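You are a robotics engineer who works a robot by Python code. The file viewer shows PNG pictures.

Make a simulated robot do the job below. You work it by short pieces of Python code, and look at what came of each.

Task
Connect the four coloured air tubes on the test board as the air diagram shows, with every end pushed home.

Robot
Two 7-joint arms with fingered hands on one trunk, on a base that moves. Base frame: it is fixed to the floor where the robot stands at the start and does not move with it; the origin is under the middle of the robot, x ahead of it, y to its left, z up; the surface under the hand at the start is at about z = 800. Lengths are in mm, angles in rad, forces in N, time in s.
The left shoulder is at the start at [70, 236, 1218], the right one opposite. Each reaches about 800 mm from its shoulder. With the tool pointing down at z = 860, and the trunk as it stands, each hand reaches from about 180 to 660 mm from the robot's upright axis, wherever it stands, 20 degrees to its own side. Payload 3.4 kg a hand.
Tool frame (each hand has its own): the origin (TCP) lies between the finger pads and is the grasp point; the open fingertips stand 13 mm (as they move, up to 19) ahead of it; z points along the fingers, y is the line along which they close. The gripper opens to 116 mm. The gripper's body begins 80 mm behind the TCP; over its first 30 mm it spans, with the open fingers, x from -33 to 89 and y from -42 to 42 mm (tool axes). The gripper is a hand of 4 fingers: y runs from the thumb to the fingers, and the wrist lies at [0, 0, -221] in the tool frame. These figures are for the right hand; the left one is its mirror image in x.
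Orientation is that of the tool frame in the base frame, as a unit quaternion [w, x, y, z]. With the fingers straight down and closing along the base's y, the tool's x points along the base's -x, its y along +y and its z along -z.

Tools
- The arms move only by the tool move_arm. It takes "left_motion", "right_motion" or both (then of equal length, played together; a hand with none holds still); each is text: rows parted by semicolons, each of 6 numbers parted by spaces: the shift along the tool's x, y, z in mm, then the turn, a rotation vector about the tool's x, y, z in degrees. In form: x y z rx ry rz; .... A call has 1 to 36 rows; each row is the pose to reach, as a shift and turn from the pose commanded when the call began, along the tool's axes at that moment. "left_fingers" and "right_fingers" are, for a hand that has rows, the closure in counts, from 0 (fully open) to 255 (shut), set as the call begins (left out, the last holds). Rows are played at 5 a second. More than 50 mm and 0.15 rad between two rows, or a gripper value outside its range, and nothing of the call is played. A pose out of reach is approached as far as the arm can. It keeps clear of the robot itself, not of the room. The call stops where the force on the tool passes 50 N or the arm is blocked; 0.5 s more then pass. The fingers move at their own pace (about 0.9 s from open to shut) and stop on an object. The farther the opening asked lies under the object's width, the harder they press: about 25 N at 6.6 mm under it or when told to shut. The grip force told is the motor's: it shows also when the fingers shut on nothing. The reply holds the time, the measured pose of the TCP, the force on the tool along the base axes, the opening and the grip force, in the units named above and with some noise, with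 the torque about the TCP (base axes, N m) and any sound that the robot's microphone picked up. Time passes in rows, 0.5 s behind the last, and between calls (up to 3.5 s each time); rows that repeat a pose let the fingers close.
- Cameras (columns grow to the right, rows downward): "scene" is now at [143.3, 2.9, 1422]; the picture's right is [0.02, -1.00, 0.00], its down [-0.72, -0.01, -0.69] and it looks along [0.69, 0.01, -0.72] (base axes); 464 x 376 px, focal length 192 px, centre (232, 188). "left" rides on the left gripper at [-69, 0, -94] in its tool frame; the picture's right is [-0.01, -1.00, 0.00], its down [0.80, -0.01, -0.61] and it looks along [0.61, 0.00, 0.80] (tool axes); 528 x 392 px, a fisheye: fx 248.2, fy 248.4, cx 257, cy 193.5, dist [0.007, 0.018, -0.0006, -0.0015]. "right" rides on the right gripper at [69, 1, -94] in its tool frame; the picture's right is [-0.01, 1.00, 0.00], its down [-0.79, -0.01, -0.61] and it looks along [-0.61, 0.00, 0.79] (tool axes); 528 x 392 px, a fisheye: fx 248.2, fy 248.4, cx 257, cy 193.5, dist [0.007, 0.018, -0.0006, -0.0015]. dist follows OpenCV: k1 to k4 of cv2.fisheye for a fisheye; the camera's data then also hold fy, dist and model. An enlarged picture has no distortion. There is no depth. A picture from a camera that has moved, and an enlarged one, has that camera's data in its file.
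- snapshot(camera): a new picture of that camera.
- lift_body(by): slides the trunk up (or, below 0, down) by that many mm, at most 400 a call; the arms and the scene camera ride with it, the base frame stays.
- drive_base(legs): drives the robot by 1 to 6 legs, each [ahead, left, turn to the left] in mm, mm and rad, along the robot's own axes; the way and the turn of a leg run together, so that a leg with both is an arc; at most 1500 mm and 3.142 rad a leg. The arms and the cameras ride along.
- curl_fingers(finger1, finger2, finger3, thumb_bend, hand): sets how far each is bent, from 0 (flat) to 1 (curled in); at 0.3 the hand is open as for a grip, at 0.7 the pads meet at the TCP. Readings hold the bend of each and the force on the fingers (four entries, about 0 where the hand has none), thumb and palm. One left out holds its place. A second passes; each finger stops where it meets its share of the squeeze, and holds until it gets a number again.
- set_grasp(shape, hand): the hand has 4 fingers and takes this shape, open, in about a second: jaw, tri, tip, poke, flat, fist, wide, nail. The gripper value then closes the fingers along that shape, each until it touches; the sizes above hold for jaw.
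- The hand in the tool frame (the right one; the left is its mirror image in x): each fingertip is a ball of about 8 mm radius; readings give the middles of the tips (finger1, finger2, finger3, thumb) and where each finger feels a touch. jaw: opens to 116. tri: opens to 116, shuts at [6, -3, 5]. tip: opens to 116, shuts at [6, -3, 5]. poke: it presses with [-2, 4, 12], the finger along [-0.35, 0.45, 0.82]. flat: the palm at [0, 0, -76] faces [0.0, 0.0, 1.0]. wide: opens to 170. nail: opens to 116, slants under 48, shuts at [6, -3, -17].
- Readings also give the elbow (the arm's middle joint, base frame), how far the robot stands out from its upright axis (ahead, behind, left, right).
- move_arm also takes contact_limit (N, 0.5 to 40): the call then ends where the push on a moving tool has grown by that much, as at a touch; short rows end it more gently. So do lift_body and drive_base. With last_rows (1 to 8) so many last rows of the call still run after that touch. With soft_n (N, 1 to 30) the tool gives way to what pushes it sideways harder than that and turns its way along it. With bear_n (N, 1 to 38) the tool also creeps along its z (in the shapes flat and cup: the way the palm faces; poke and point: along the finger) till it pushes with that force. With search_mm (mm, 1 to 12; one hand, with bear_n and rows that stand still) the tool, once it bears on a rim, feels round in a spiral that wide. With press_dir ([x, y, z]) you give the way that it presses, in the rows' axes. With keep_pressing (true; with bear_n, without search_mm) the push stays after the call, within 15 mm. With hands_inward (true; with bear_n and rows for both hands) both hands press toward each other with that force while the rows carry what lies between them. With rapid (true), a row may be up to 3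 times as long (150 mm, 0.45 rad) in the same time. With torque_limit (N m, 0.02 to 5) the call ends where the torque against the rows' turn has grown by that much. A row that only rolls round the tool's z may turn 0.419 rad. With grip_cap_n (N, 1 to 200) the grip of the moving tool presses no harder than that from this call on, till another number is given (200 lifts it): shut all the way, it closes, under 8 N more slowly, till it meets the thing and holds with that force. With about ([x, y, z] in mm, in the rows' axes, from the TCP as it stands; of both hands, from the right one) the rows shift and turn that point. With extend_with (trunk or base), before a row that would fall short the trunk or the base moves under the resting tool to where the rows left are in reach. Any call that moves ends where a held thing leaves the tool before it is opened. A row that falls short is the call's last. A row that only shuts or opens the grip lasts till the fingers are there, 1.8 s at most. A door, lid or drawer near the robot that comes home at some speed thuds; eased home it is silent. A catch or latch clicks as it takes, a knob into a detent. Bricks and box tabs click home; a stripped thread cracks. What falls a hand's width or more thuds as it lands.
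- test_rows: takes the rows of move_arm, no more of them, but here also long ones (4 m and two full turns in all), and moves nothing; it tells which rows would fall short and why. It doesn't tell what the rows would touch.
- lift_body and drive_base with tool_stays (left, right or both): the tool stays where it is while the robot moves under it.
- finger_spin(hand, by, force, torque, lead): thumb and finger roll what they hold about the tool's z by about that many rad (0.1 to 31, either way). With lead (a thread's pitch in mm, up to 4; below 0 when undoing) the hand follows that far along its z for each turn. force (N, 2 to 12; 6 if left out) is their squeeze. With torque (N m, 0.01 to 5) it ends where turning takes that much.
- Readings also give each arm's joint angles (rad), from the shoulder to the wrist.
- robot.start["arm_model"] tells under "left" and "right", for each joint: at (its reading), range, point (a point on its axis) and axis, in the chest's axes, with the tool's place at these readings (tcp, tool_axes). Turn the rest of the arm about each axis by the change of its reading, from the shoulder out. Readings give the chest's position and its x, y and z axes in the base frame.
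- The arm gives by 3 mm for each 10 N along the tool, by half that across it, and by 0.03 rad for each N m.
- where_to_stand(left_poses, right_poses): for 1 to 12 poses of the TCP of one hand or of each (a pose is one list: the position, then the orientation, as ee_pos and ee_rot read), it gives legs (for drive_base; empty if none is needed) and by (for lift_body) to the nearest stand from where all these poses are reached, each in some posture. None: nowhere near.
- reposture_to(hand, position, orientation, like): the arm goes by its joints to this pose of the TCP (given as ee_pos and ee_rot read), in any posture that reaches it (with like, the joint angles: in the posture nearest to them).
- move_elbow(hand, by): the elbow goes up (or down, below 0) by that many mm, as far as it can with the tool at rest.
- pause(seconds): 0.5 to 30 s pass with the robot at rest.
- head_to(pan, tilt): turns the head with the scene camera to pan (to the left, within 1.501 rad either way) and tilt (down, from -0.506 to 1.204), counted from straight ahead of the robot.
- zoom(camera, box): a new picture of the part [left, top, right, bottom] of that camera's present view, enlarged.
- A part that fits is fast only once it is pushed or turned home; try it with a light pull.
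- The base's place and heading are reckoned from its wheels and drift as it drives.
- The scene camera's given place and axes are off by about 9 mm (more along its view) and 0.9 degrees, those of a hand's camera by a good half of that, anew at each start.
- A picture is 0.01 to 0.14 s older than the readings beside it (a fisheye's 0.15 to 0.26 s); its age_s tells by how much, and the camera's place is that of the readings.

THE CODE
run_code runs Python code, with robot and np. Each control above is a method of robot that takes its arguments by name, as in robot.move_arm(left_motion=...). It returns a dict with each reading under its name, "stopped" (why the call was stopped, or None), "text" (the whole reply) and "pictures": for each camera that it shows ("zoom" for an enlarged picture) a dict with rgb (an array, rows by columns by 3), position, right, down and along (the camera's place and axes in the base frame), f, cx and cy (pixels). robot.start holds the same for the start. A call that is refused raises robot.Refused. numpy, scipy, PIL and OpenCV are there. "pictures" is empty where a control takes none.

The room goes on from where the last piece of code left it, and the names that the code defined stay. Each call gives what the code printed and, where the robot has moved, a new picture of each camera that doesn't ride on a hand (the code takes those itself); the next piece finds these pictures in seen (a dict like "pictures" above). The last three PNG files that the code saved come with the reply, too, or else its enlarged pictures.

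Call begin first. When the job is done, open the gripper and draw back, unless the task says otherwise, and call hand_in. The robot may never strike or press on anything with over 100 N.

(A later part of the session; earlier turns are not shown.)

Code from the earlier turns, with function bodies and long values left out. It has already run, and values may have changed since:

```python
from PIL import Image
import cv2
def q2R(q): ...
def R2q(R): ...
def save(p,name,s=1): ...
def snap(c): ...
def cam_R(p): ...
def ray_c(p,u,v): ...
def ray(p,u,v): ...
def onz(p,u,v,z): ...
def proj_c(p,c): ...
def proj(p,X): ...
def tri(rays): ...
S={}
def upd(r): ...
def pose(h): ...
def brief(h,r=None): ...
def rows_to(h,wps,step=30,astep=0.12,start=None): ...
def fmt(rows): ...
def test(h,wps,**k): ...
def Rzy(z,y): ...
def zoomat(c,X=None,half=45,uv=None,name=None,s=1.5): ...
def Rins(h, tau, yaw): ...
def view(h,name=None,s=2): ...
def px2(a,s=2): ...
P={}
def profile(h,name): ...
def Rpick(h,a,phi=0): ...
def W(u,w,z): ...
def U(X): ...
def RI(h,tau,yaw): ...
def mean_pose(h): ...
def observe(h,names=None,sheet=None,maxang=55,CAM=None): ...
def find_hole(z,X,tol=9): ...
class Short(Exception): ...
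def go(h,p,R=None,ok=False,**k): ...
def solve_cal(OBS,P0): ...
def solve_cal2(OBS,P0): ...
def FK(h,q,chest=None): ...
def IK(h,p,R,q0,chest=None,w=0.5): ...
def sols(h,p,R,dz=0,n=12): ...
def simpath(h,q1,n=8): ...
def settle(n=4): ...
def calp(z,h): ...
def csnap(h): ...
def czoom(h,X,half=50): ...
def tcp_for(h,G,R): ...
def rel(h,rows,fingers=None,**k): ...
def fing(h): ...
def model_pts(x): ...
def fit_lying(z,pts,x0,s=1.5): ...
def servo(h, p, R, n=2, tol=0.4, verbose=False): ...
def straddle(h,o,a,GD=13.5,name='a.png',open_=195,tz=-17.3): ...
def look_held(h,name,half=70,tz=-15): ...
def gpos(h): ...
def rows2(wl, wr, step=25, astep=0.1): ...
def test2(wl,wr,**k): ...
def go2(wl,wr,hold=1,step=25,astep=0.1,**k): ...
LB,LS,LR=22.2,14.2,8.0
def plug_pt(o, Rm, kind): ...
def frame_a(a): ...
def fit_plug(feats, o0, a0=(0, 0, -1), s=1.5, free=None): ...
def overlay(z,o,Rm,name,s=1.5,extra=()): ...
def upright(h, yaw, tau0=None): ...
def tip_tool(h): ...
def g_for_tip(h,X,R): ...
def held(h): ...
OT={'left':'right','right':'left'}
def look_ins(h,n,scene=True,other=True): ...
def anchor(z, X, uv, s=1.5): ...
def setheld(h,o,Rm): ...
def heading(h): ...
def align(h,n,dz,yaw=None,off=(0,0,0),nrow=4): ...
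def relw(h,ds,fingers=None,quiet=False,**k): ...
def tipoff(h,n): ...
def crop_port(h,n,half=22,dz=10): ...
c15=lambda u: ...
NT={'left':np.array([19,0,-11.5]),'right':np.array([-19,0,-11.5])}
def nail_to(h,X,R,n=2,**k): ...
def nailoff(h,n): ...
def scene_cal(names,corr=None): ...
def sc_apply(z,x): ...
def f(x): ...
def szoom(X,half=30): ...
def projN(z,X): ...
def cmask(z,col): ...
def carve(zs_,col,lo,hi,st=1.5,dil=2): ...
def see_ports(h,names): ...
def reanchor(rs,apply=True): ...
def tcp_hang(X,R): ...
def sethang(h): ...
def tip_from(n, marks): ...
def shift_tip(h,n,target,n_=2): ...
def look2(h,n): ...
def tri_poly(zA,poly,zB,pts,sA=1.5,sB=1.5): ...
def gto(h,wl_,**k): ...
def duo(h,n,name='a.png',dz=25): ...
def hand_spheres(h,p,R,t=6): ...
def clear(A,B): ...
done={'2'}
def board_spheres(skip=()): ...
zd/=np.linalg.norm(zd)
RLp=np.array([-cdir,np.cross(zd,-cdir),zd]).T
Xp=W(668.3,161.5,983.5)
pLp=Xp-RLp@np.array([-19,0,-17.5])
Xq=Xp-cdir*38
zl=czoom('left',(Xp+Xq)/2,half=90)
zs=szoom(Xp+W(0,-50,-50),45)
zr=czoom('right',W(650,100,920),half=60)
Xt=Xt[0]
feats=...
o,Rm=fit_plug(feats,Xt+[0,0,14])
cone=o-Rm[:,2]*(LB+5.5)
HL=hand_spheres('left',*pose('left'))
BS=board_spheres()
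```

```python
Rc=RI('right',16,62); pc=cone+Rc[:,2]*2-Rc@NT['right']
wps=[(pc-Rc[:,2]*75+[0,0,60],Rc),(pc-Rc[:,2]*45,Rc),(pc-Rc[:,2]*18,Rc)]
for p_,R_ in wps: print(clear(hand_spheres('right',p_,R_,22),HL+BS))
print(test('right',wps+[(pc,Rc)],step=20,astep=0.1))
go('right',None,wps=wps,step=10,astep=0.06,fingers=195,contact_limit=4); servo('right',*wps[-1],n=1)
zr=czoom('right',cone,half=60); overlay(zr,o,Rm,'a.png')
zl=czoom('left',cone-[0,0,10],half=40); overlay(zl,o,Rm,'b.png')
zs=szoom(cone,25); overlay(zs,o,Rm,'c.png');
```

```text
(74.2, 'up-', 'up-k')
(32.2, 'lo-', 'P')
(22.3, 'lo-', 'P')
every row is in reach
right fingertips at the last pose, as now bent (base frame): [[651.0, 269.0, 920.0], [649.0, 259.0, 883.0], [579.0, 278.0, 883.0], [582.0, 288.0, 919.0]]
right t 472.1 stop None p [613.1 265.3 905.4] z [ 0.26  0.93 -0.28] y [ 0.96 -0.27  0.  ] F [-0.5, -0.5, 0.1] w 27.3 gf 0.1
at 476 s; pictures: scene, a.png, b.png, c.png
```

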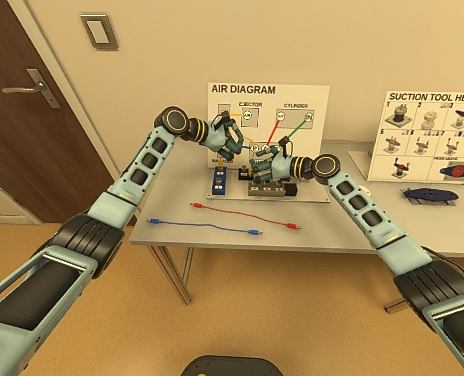

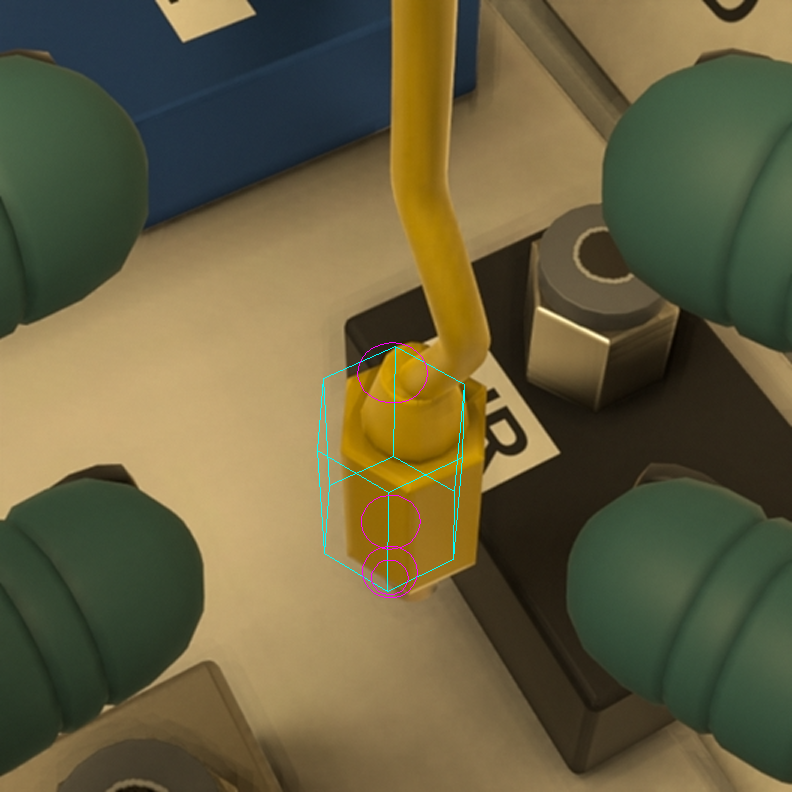

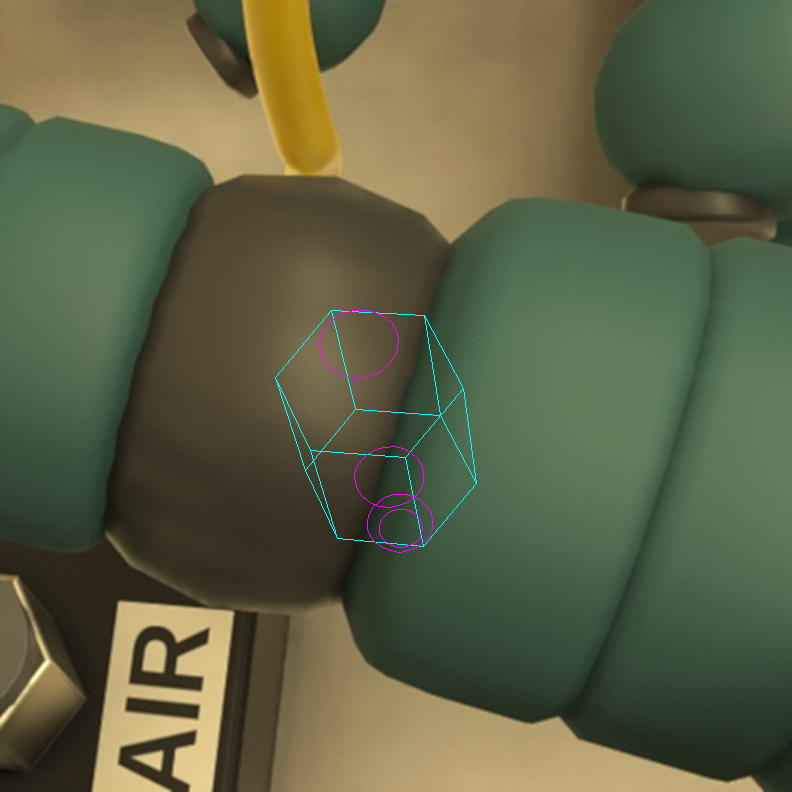

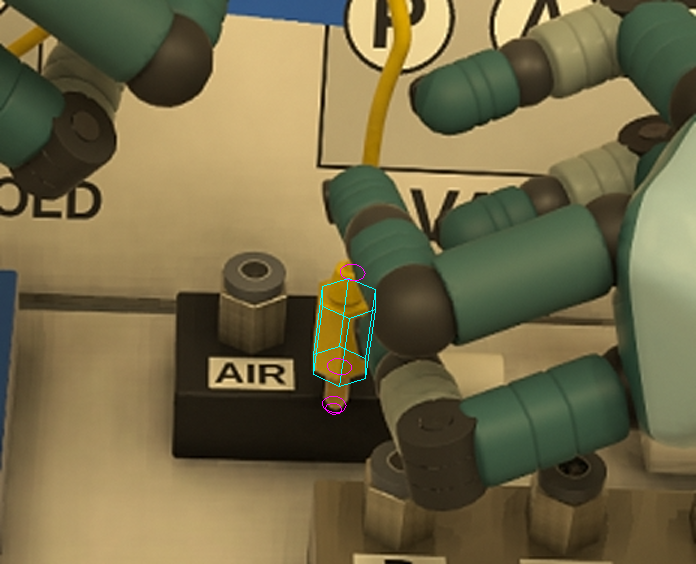

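```python
feats=[(zr,'rel',(415,372)),(zs,'rel',(344,268)),(zs,'tip',(336,402))]+[(zr,'r',u) for u in[(342,450),(408,490),(482,458),(487,390),(347,380)]]+[(zr,'f',u) for u in[(348,558),(410,597),(476,565)]]
o,Rm=fit_plug(feats,o); cone=o-Rm[:,2]*(LB+5.5); print(U(cone))
nail_to('right',cone+Rc[:,2]*2,Rc,n=2)
p,R=pose('right'); print('cone in tool',R.T@(cone-p))
zr=czoom('right',cone,half=60); overlay(zr,o,Rm,'a.png')
zs=szoom(cone,25); overlay(zs,o,Rm,'c.png');
```

```text
fit res [0.5 4.5 4.1 1.1 0.7 0.9 1.6 0.6 0.5 0.8 0.4] view off [0. 0. 0.] tip [658.05 123.84 841.06] axis [ 0. -0. -1.] tilt 0.3
[657.88 124.02 882.96]
cone in tool [-18.63   0.91 -12.27]
at 483 s; pictures: scene, a.png, c.png
```

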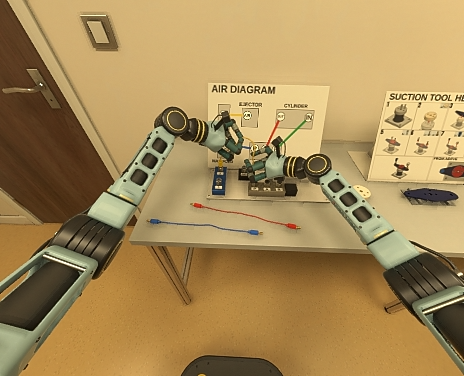

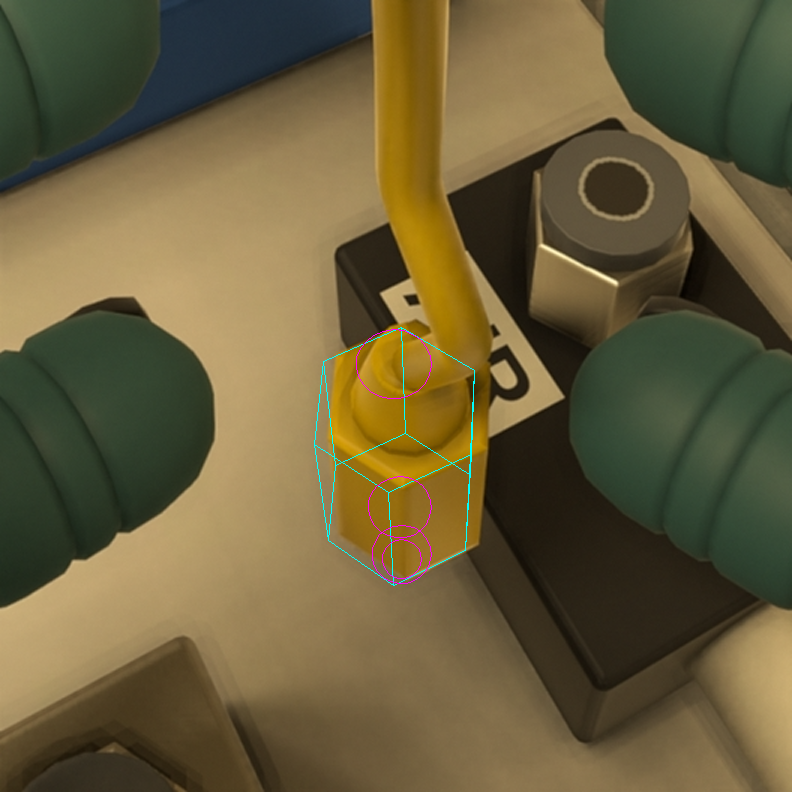

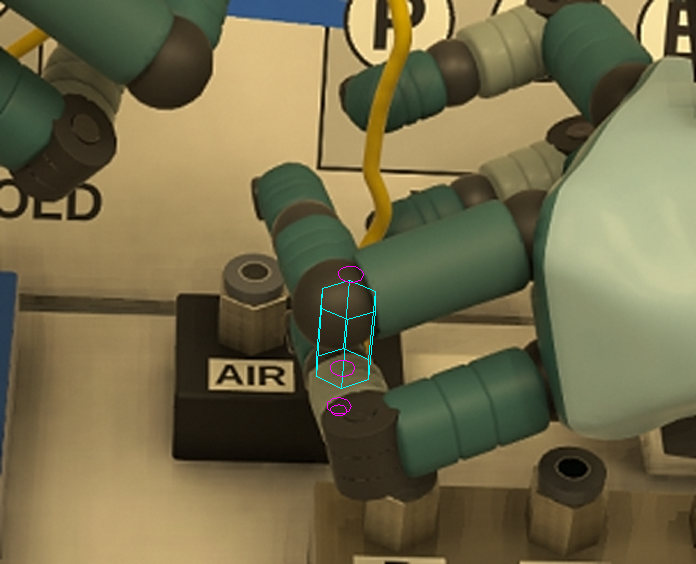

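```python
rel('right',[[0,2,2.8,0,0,0]]*3)
rel('right',[[0]*6]*8,fingers=255,grip_cap_n=15); fing('right')
settle(2); fing('right')
zr=czoom('right',cone-[0,0,8],half=60); overlay(zr,o,Rm,'a.png')
zs=szoom(cone,25); overlay(zs,o,Rm,'c.png');
```

```text
right t 484.1 stop None p [619.9 284.  895.2] z [ 0.26  0.93 -0.28] y [ 0.96 -0.27  0.  ] F [0.4, -0.9, -0.3] w 27.3 gf 0.0
right t 486.7 stop None p [620.1 284.1 895.3] z [ 0.26  0.93 -0.28] y [ 0.96 -0.27  0.  ] F [0.6, 0.4, -0.2] w 0.2 gf 4.4
  tips [[19.0, 5.9, -16.1], [-19.0, 8.8, -17.3], [-19.2, -9.0, -18.2], [18.7, -5.3, -16.4]] 
  ff [0.0, 3.5, 3.7, 0.1, 0.0, 0.0] touch [None, [-19.5, 2.3, -14.3], [-19.1, -3.8, -14.3], None] bend [0.76, 0.75, 0.75, 0.57] M [0.02, 0.03, -0.02]
  tips [[19.0, 5.9, -16.1], [-19.0, 8.8, -17.3], [-19.2, -9.0, -18.2], [18.7, -5.3, -16.4]] 
  ff [0.1, 3.6, 3.8, 0.1, 0.0, 0.1] touch [None, [-18.7, 3.1, -14.6], [-19.4, -2.9, -15.8], None] bend [0.76, 0.75, 0.75, 0.57] M [-0.01, -0.05, 0.02]
at 488 s; pictures: scene, a.png, c.png
```

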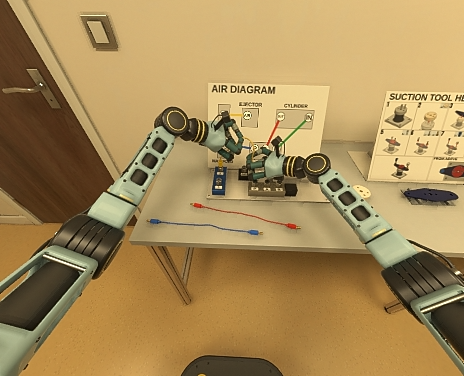

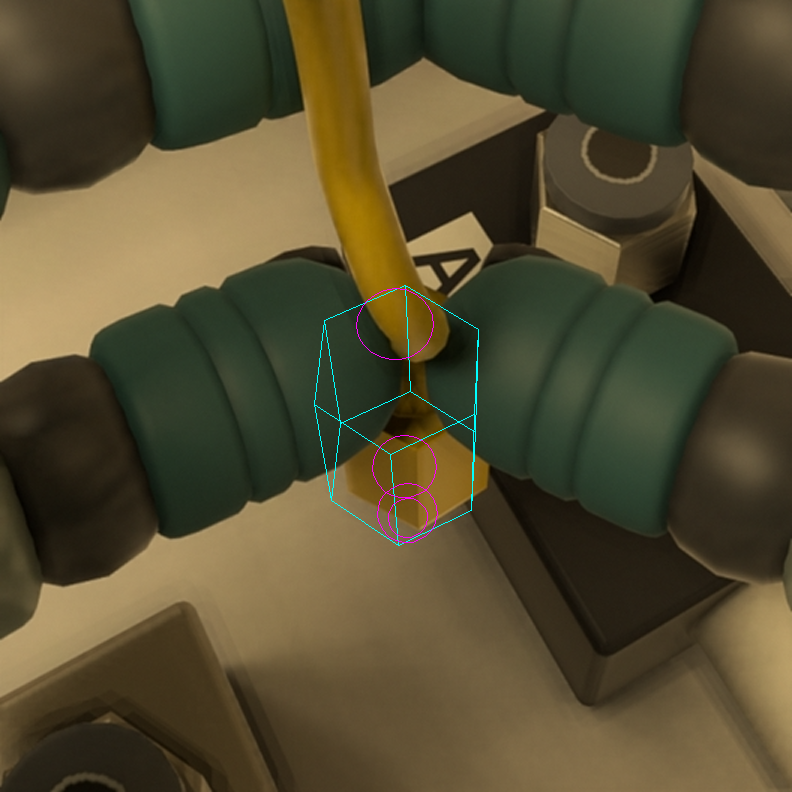

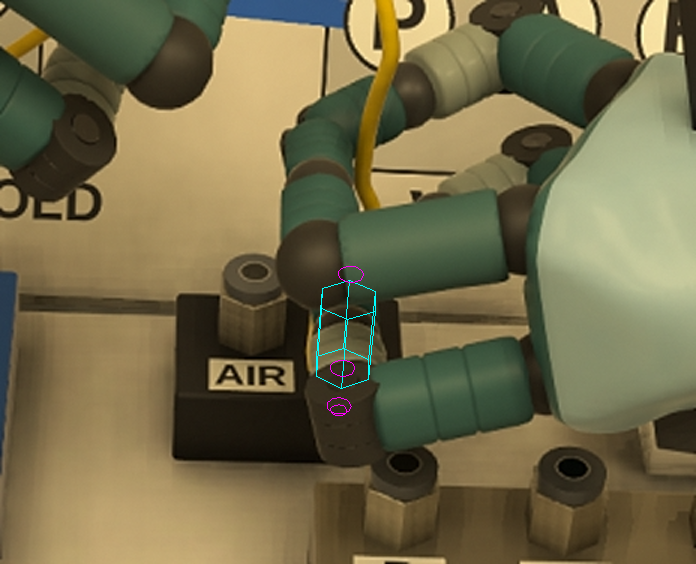

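```python
rel('left',[[0]*6]*4,fingers=170)
rel('left',[[0,0,-10*i,0,0,0] for i in range(1,9)],contact_limit=4)
gto('left',[(W(600,290,990),RI('left',18,-62)),(W(590,320,935),RI('left',12,-60))],step=15,astep=0.08,fingers=120,hold=2)
settle(3); fing('right')
p,R=pose('right'); Xn=p+R@NT['right']
zr=czoom('right',Xn-[0,0,8],half=60); save(zr,'a.png',1.5)
zl=czoom('left',Xn-[0,0,15],half=35); save(zl,'b.png',1.5)
```

```text
left t 489.7 stop None p [627.1 304.7 960.2] z [ 0.58 -0.66 -0.47] y [0.81 0.4  0.43] F [-0.3, -0.3, 0.5] w 38.9 gf 0.0
left t 493.5 stop None p [579.9 356.7 999.9] z [ 0.58 -0.66 -0.47] y [0.81 0.4  0.43] F [0.3, 0.1, -0.3] w 38.9 gf 0.0
left [588.35 322.47 934.58] [0.469, 0.461, -0.106, 1.606, 1.573, -1.121, 0.637] [202.65 508.56 889.  ] None
  tips [[19.0, 5.9, -16.1], [-19.0, 8.8, -17.3], [-19.2, -9.0, -18.2], [18.7, -5.3, -16.4]] 
  ff [0.0, 3.4, 3.7, 0.1, 0.1, 0.0] touch [None, [-18.7, 2.6, -15.0], [-19.0, -2.5, -14.8], None] bend [0.76, 0.75, 0.75, 0.57] M [0.04, -0.02, -0.01]
at 499 s; pictures: scene, a.png, b.png
```

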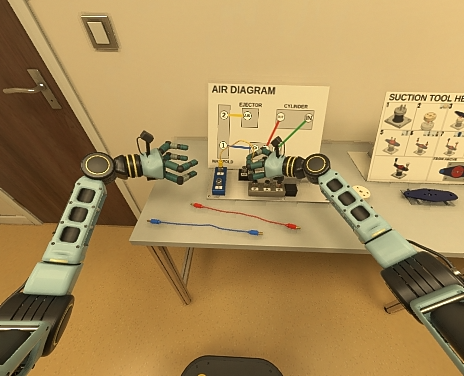

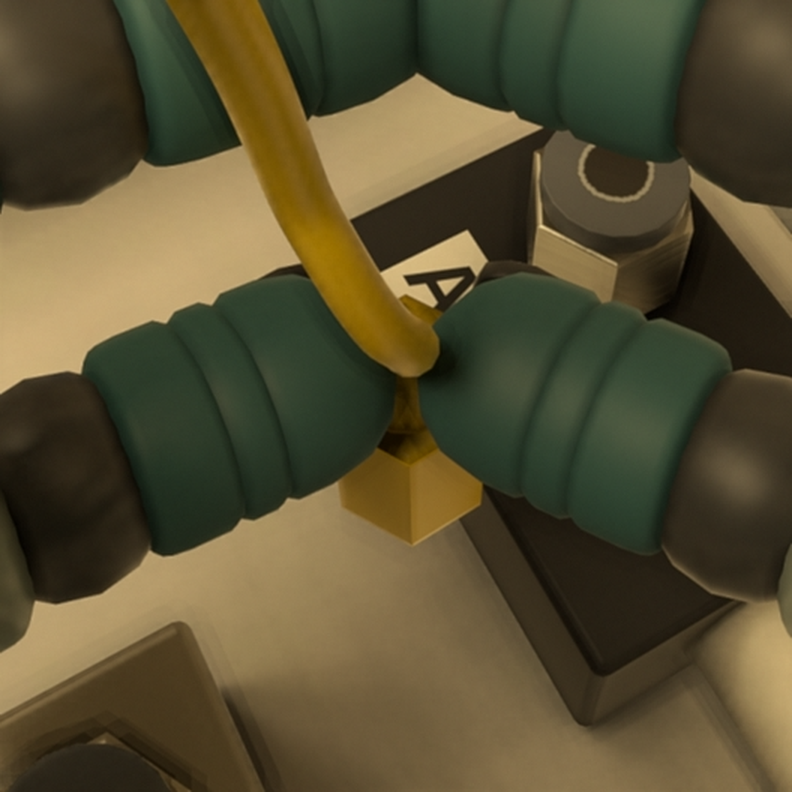

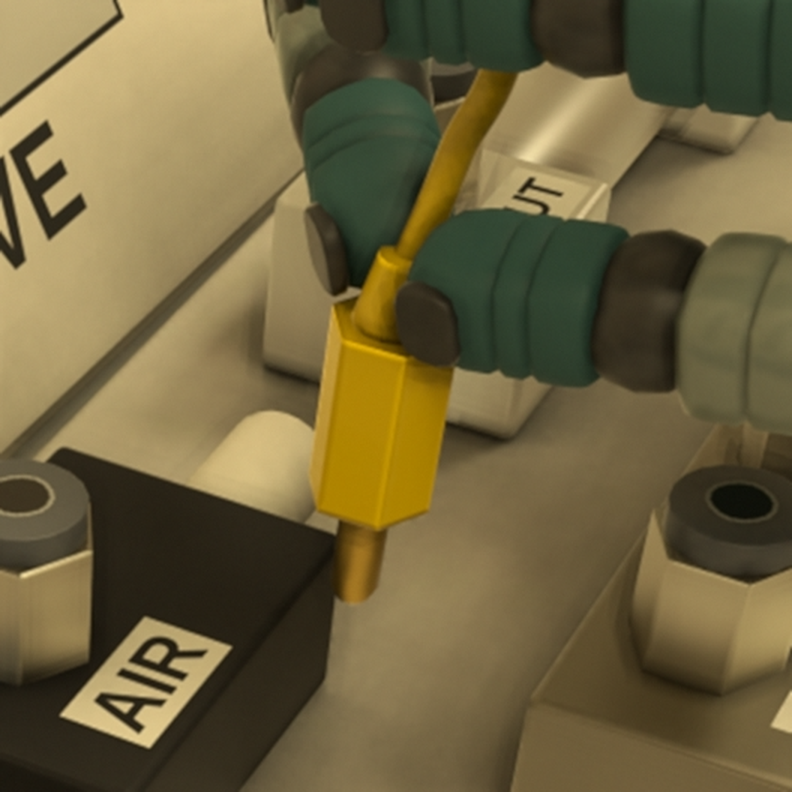

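```python
zb=anchor(zl,P['AIR'],(22,495))
feats=[(zr,'r',(410,463)),(zr,'r',(406,295))]+[(zr,'f',u) for u in[(342,507),(413,545),(482,506)]]+[(zb,'rel',(401,256)),(zb,'tip',(356,591))]+[(zb,'r',u) for u in[(333,303),(340,343),(403,356)]]+[(zb,'f',u) for u in[(309,475),(317,510),(378,529),(429,509)]]
o,Rm=fit_plug(feats,Xn-[0,0,28],free=zb); setheld('right',o,Rm)
Ri=upright('right',50); pn=P['AIR']+[0,0,-14]-Ri@tip_tool('right'); print(clear(hand_spheres('right',pn,Ri,10),board_spheres(['AIR'])))
p,R=pose('right')
go('right',None,wps=[(p+[0,0,28],R),(P['AIR']+[0,0,12]-Ri@tip_tool('right'),Ri)],step=5,astep=0.03,contact_limit=4,hold=1)
servo('right',P['AIR']+[0,0,8]-Ri@tip_tool('right'),Ri,n=2); fing('right'); print(tipoff('right','AIR'))
a_,b_=look2('right','AIR')
```

```text
anchor shift [0.57 0.04 0.51]
fit res [1.6 1.1 1.4 1.6 0.8 1.8 1.2 1.2 2.7 0.7 0.6 1.  0.6 1. ] view off [ 2.   -1.29  0.49] tip [660.12 125.59 839.08] axis [ 0.01  0.01 -1.  ] tilt 0.9
in tool [-45.19   0.87  -4.73] [-0.96  0.    0.29]
(23.1, 'box', 'A')
right t 502.2 stop None p [655.5 312.3 924.8] z [ 0.43  0.86 -0.28] y [ 0.89 -0.45  0.  ] F [-0.4, 0.6, -0.5] w 0.2 gf 4.7
  tips [[19.0, 5.9, -16.1], [-18.4, 8.7, -17.3], [-19.2, -9.0, -18.2], [18.7, -5.3, -16.4]] 
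  ff [0.0, 3.1, 3.1, 0.0, 0.0, 0.0] touch [None, [-19.2, 3.0, -14.7], [-19.4, -2.9, -14.5], None] bend [0.76, 0.75, 0.75, 0.57] M [-0.02, -0.02, -0.01]
[-0.83  0.64  8.53]
at 508 s; pictures: scene, a.png, b.png
```

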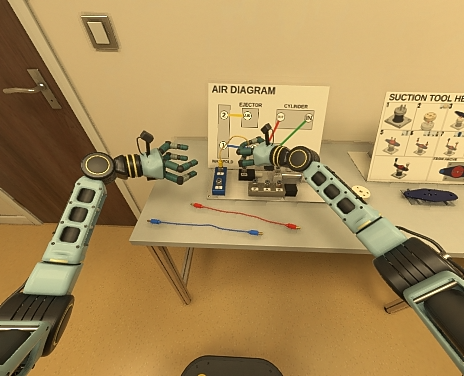

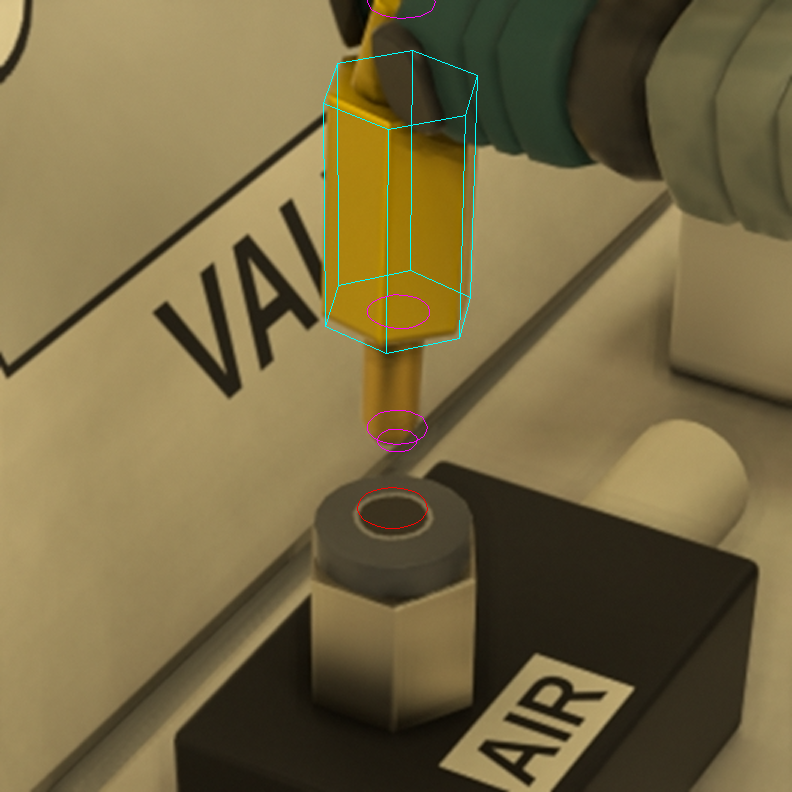

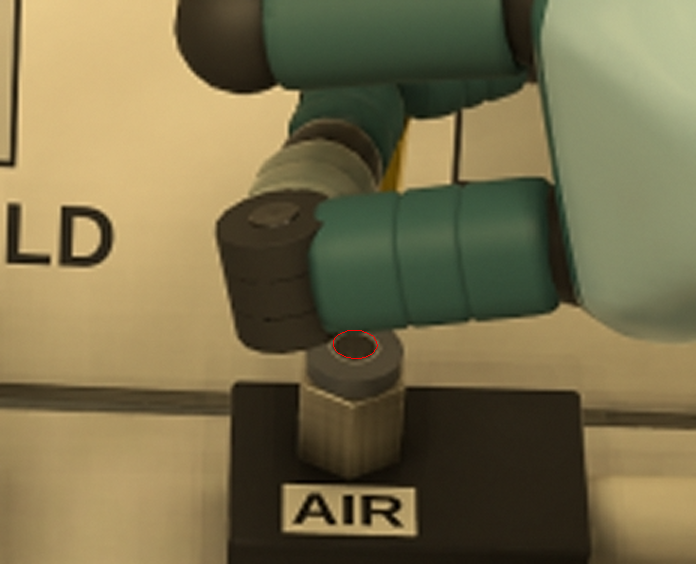

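```python
o,Rm=held('right')
zr=czoom('right',o,half=50); overlay(zr,o,Rm,'a.png',extra=[(P['AIR'],3.6),(P['AIR'],7.8),(P['AIR']-[0,0,4],7.8)]);
```

```text
at 508 s; pictures: a.png
```

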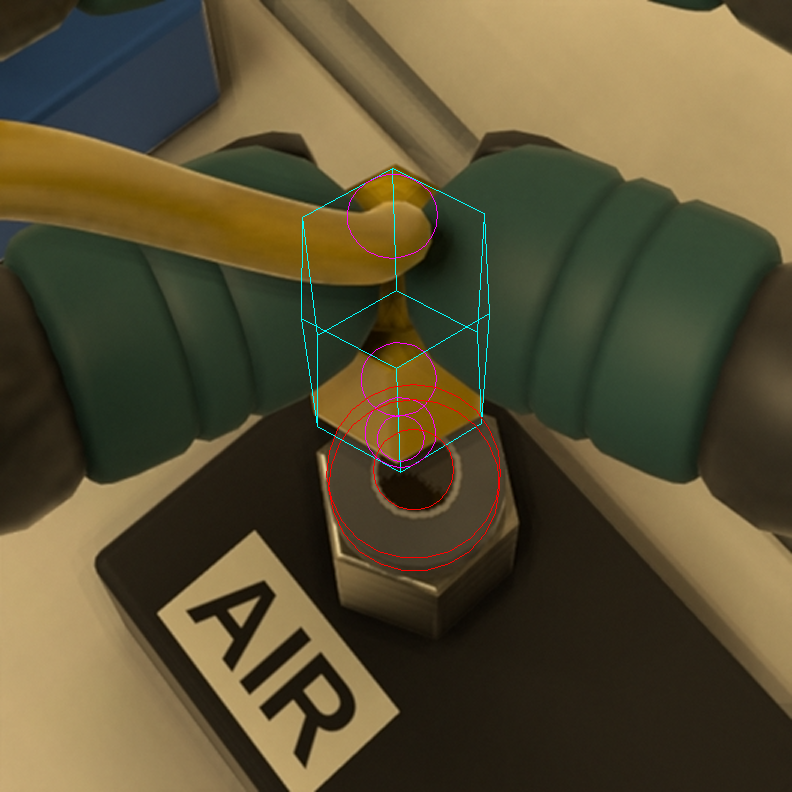

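```python
za=anchor(zr,P['AIR'],(416,473)); zb=anchor(a_,P['AIR'],(393,515))
feats=[(za,'r',(395,163))]+[(za,'f',u) for u in[(314,415),(400,462),(482,417)]]+[(zb,'tip',(391,433))]+[(zb,'r',u) for u in[(326,97),(386,124)]]+[(zb,'f',u) for u in[(322,320),(383,347),(457,332)]]
o,Rm=fit_plug(feats,o); setheld('right',o,Rm); print(tipoff('right','AIR'))
shift_tip('right','AIR',[0,0,2.5])
relw('right',[[0,0,-d] for d in np.arange(1,13,1.)],contact_limit=3.5)
settle(2); print(tipoff('right','AIR'),U(S['right_Fm'])); fing('right')
t0,t1=duo('right','AIR',dz=15)
```

```text
anchor shift [-0.05  0.43  0.12]
anchor shift [ 0.36 -0.25  0.62]
fit res [1.4 1.7 2.3 0.1 1.6 1.8 1.  0.9 0.9 1.7] view off [0. 0. 0.] tip [695.23 147.05 864.77] axis [ 0.02  0.01 -1.  ] tilt 1.0
in tool [-43.52   0.71  -4.77] [-0.95  0.01  0.31]
[-0.43  1.22 10.14]
now [0.99 0.72 3.14]
  >> stopped in row 12 (right hand): the force on the tool changed by as much as was asked; the commanded pose now lies on the row's line, as far along as the tool got
[ 0.04 -0.91 -5.64] [ 0.34 -0.05  0.21]
  tips [[19.0, 5.9, -16.1], [-18.9, 8.2, -18.5], [-19.1, -8.1, -18.2], [18.7, -5.3, -16.4]] 
  ff [0.0, 2.6, 2.8, 0.0, 0.0, 0.0] touch [None, [-19.5, 3.4, -14.0], [-19.5, -2.8, -13.6], None] bend [0.76, 0.75, 0.75, 0.57] M [0.03, -0.02, 0.0]
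at 519 s; pictures: scene, a.png
```

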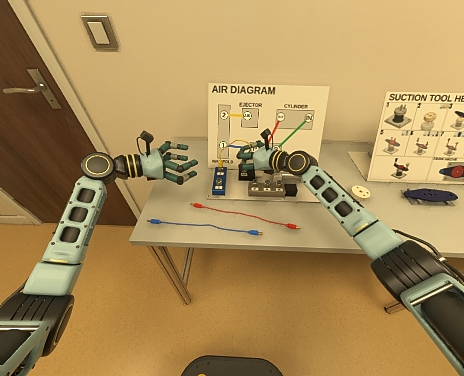

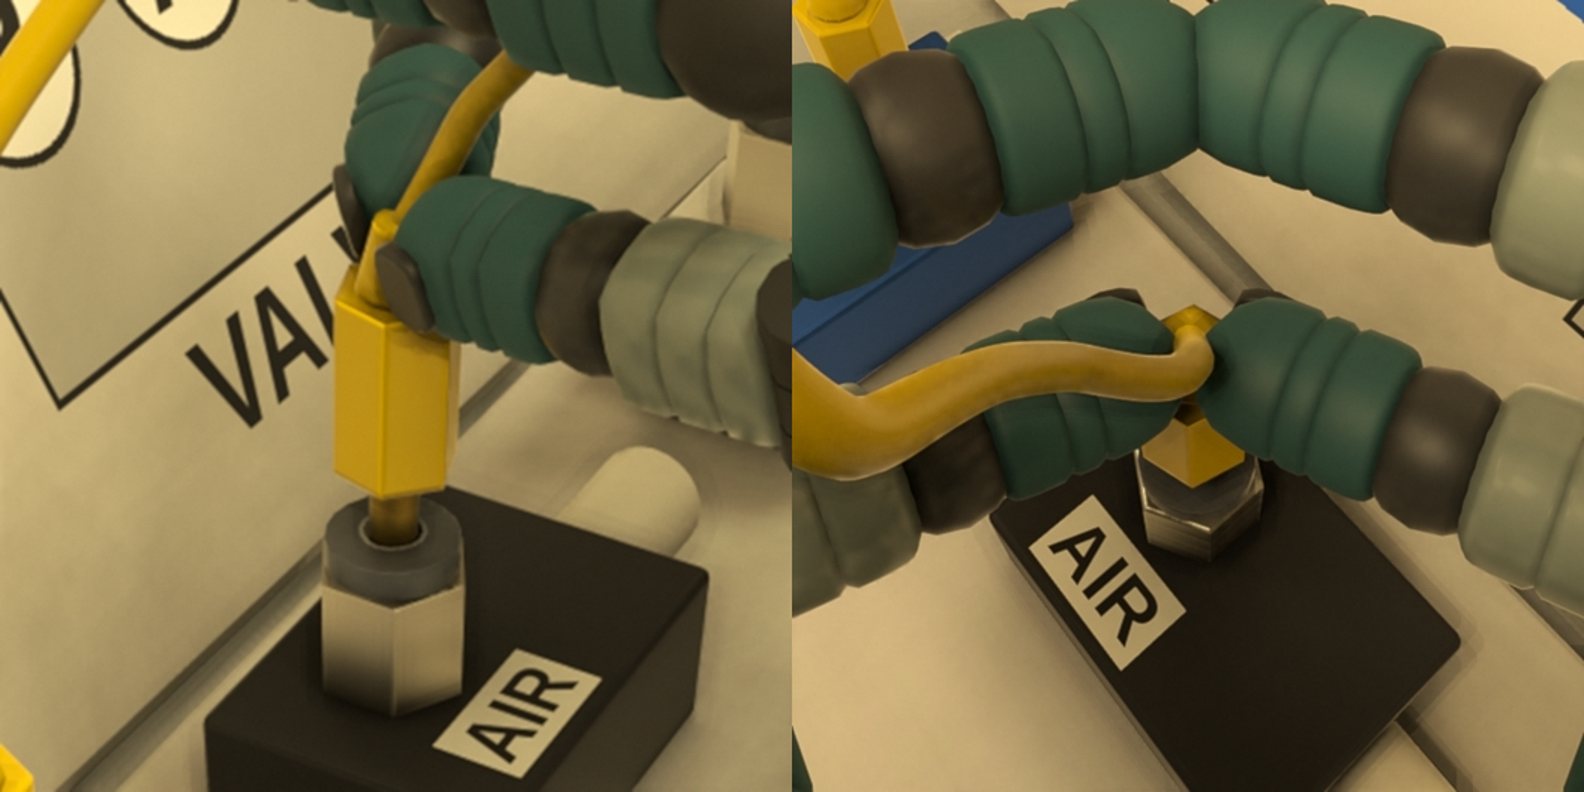

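```python
rel('right',[[0]*6]*6,fingers=255,grip_cap_n=16); fing('right')
def push_home(h,n,steps=8,step=2.0,fmax=15.5,name='a.png',side=None):
    tiles=[]; snapd=False
    for i in range(steps):
        r=relw(h,[[0,0,-step/2],[0,0,-step],[0,0,-step]])
        F=U(np.array(r[h+'_contact_force'])); print(nailoff(h,n),F,S[h+'_finger forces'][1:3],(S.get(h+'_touch') or [0,0,0])[1:3])
        snapd|='snap' in r['text']
        z=czoom(OT[h],P[n]+[0,0,18],half=28) if side is None else side()
        tiles.append(cv2.resize(np.asarray(z['rgb']).astype(np.uint8),(396,396)))
        if np.linalg.norm(F)>fmax or r['stopped'] or max(S[h+'_finger forces'][1:3])<0.7: break
    while len(tiles)%4: tiles.append(tiles[0]*0)
    Image.fromarray(np.vstack([np.hstack(tiles[i:i+4]) for i in range(0,len(tiles),4)])).save(name); return snapd
push_home('right','AIR',steps=4)
```

```text
right t 520.1 stop None p [654.  310.  903.4] z [ 0.44  0.85 -0.29] y [ 0.89 -0.46 -0.  ] F [-0.4, 0.0, 0.0] w 0.2 gf 5.4
  tips [[19.0, 5.9, -16.1], [-18.9, 8.2, -18.5], [-19.1, -8.1, -18.2], [18.7, -5.3, -16.4]] 
  ff [0.0, 2.7, 2.7, 0.0, 0.0, 0.0] touch [None, [-18.9, 3.2, -15.6], [-18.8, -2.8, -13.3], None] bend [0.76, 0.75, 0.75, 0.57] M [-0.03, 0.0, 0.01]
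[ 0.17  0.14 33.56] [ 0.2  -0.04  3.2 ] [4.6, 3.7] [[-20.8, 4.2, -13.1], [-20.3, -3.4, -13.6]]
[ 1.03  0.03 31.49] [ 0.1  -0.02  2.4 ] [3.4, 3.6] [[-19.4, 2.7, -13.7], [-19.9, -4.5, -14.1]]
[-0.03  1.84 30.58] [ 0.87 -1.12  4.2 ] [5.3, 3.2] [[-21.0, 4.2, -11.7], [-19.0, -2.9, -14.9]]
[-0.87  1.1  29.47] [-0.06 -0.7   7.1 ] [7.5, 3.4] [[-22.3, 4.4, -11.3], [-19.3, -3.3, -14.5]]
at 523 s; pictures: scene, a.png
```

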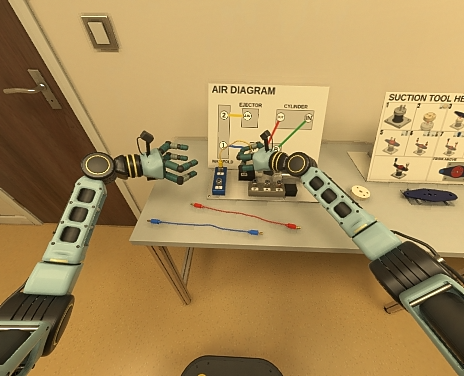

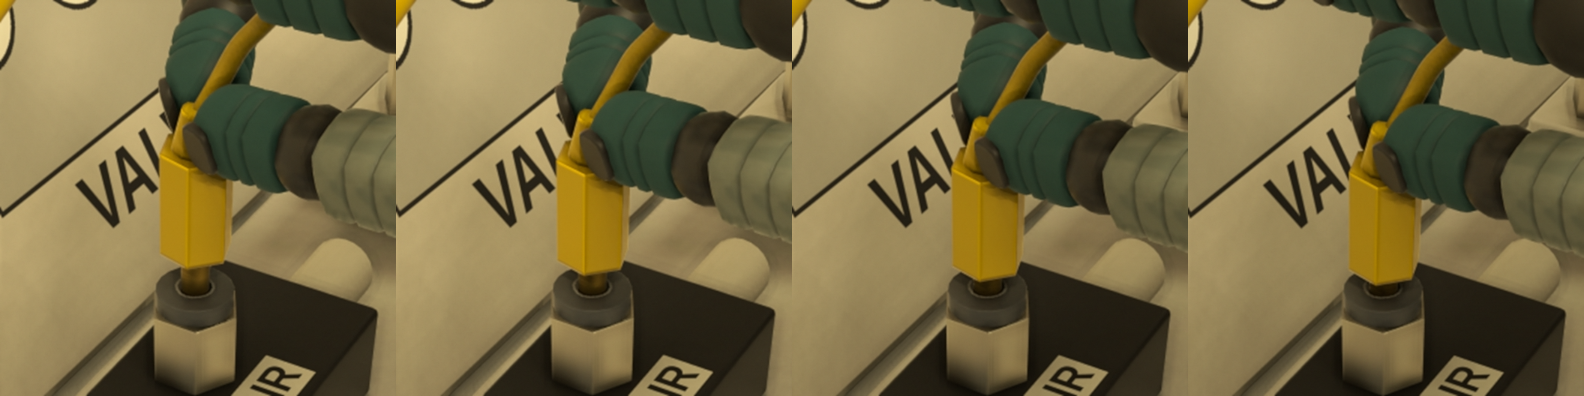

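```python
push_home('right','AIR',steps=8)
```

```text
[-0.38  0.38 27.94] [ 1.31 -1.01  9.9 ] [10.0, 4.1] [[-21.2, 4.1, -10.7], [-20.1, -4.4, -15.1]]
[-0.15  0.45 28.02] [ 1.6  -1.08 12.4 ] [12.6, 3.9] [[-22.4, 4.7, -11.0], [-20.4, -3.3, -14.1]]
  >> heard: snap
[ 0.89  0.6  24.45] [ 1.26 -0.8   9.7 ] [9.1, 4.9] [[-21.6, 4.1, -10.7], [-20.5, -3.2, -12.4]]
[ 0.96  0.53 24.32] [ 1.92 -0.13 13.9 ] [10.7, 7.3] [[-22.1, 3.9, -11.6], [-22.9, -4.2, -12.4]]
[ 0.75  0.46 24.32] [ 3.51 -0.79 18.  ] [13.0, 9.3] [[-22.3, 4.7, -11.3], [-22.3, -3.8, -10.9]]
at 527 s; pictures: scene, a.png
```

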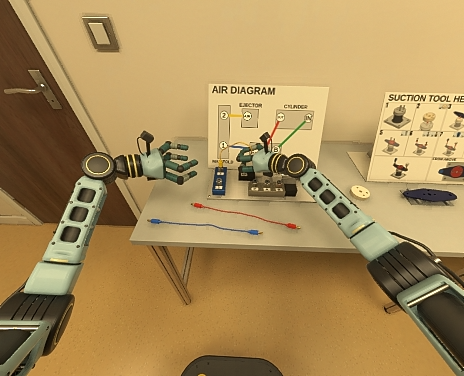

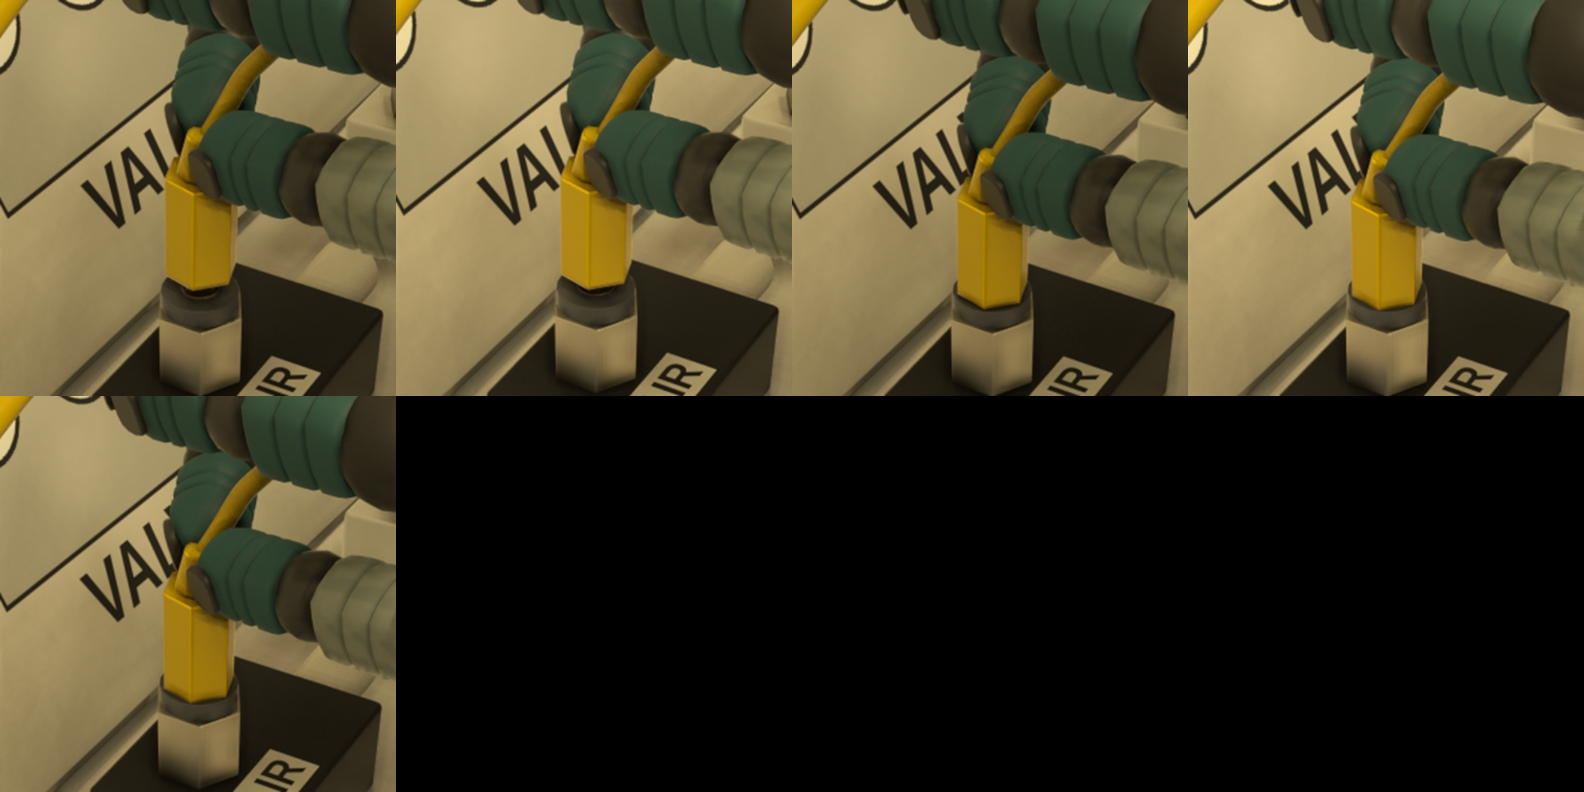

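```python
done.add('AIR')
relw('right',[[0,0,3],[0,0,6],[0,0,9],[0,0,10],[0,0,10]]); print(nailoff('right','AIR'),U(np.array(S['right_contact_force'])))
rel('right',[[0]*6]*5,fingers=120,grip_cap_n=200); settle(2)
zs=szoom(P['AIR']+W(0,30,50),45); save(zs,'a.png',2)
zr=czoom('right',P['AIR']+[0,0,50],half=130); save(zr,'b.png',1.5)
```

```text
[ 1.09  0.6  24.86] [ 0.36 -2.03 -0.3 ]
right t 529.4 stop None p [653.8 312.4 894.9] z [ 0.44  0.85 -0.3 ] y [ 0.89 -0.46 -0.  ] F [-0.8, 0.8, 0.1] w 61.4 gf 0.1
at 530 s; pictures: scene, a.png, b.png
```

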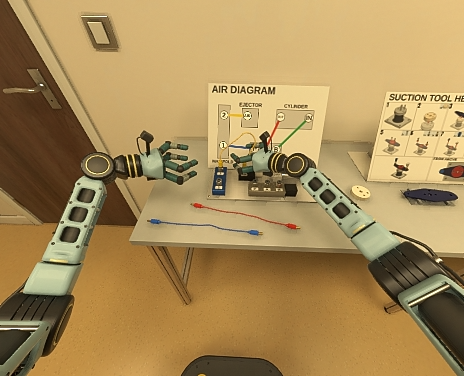

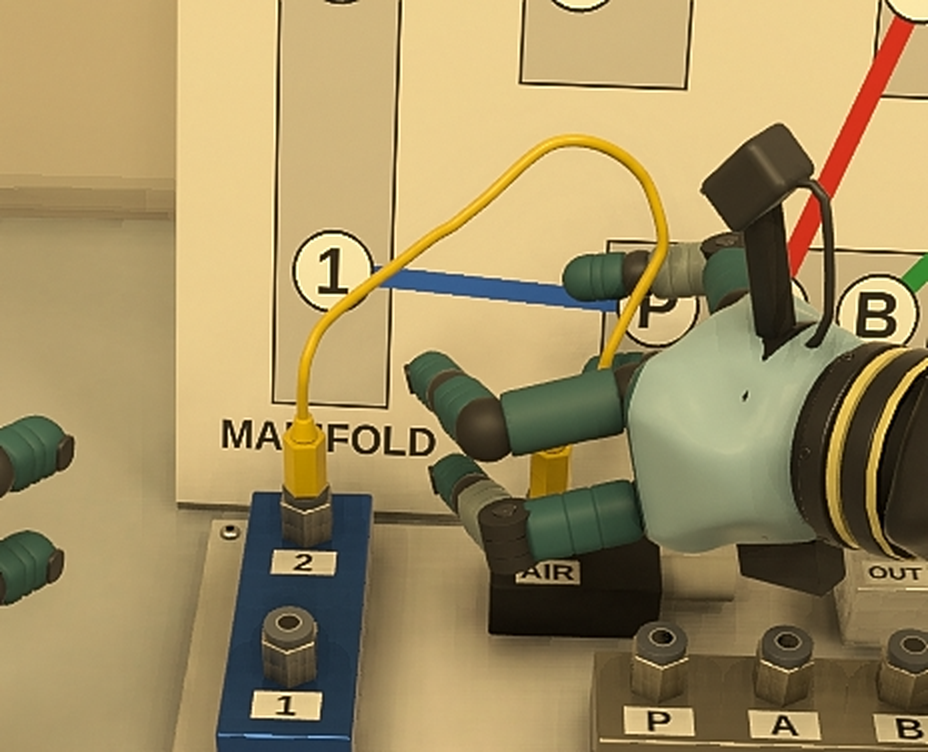

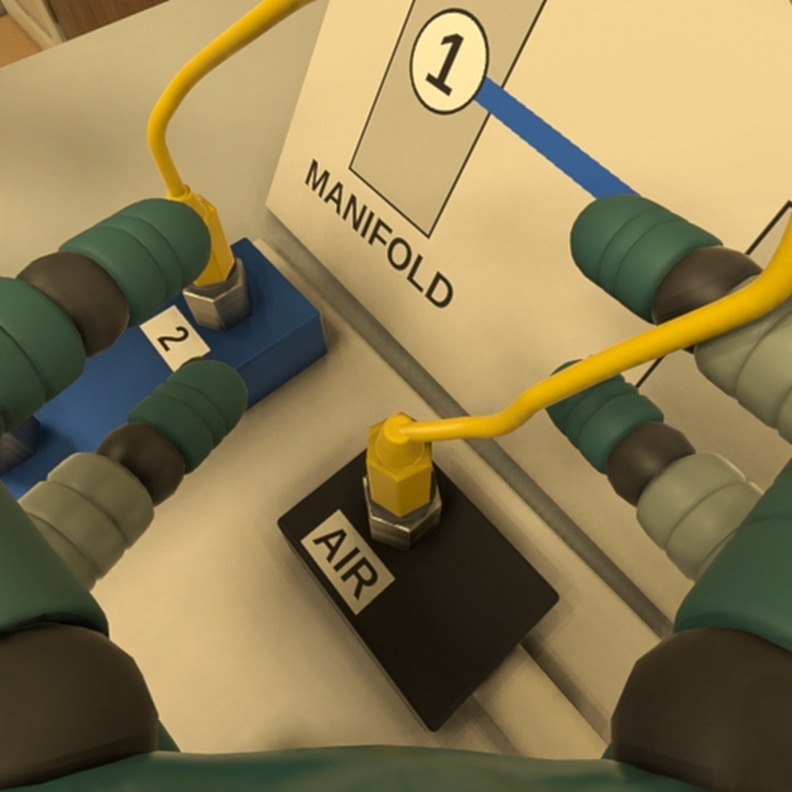

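```python
rel('right',[[0,0,-3,0,0,0],[0,0,-6,0,0,0],[0,0,-9,0,0,0]],fingers=70)
rel('right',[[1.5*i,1.0*i,-9*i,0,0,0] for i in range(1,11)],contact_limit=3)
settle(2)
zs=szoom(P['AIR']+W(0,0,40),55); save(zs,'a.png',2)
```

```text
right t 532.2 stop None p [651.7 302.5 896.5] z [ 0.44  0.85 -0.3 ] y [ 0.89 -0.46 -0.  ] F [0.1, 0.5, -0.5] w 82.9 gf 0.1
right t 536.4 stop None p [622.7 224.3 939.5] z [ 0.44  0.85 -0.3 ] y [ 0.89 -0.46 -0.  ] F [-0.6, -0.1, 0.5] w 82.9 gf 0.0
at 537 s; pictures: scene, a.png
```

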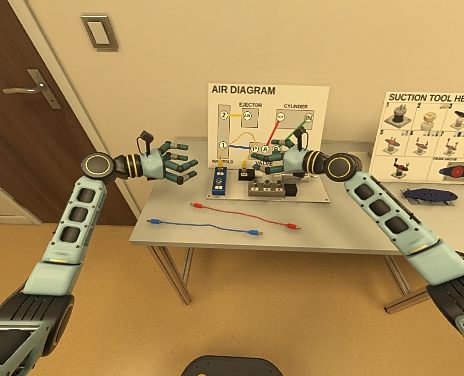

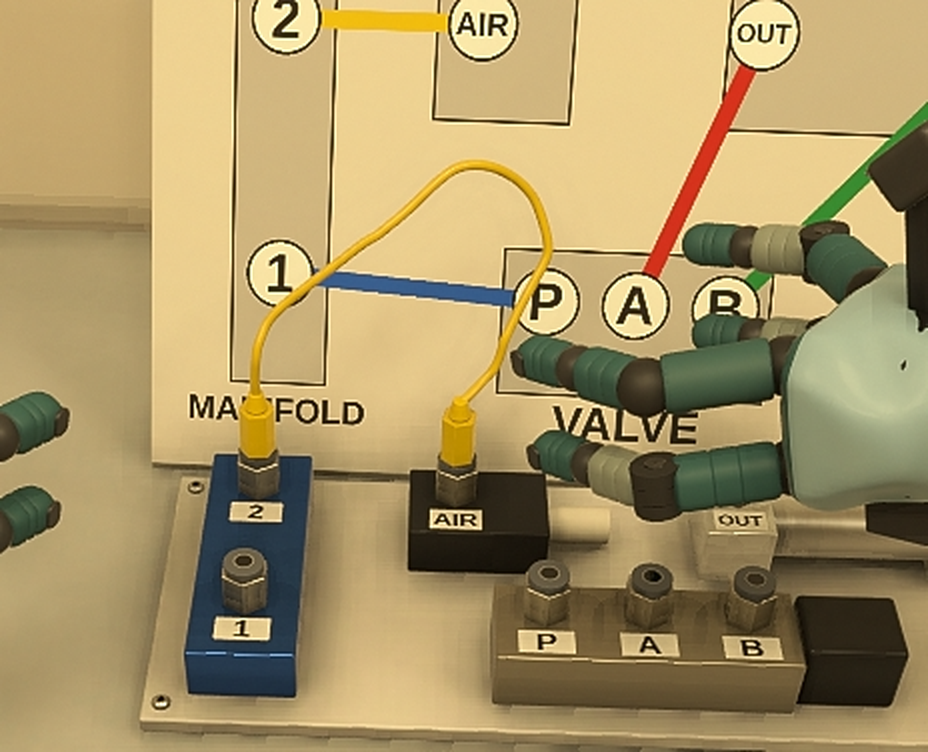

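```python
gto('right',[(W(560,-20,975),RI('right',35,65))],step=20,astep=0.08,fingers=195)
gto('left',[(W(540,380,960),RI('left',45,-75))],step=20,astep=0.08,fingers=195)
zs=szoom(W(500,240,805),85); save(zs,'a.png',2)
```

```text
right [562.09 -21.76 975.75] [0.929, 0.895, -0.658, 1.677, 1.731, -1.155, 0.963] [ 234.27 -284.67 1003.5 ] None
left [541.47 379.59 961.72] [0.82, 0.686, -0.314, 1.564, 1.529, -1.656, 0.773] [244.12 558.76 966.5 ] None
at 542 s; pictures: scene, a.png
```

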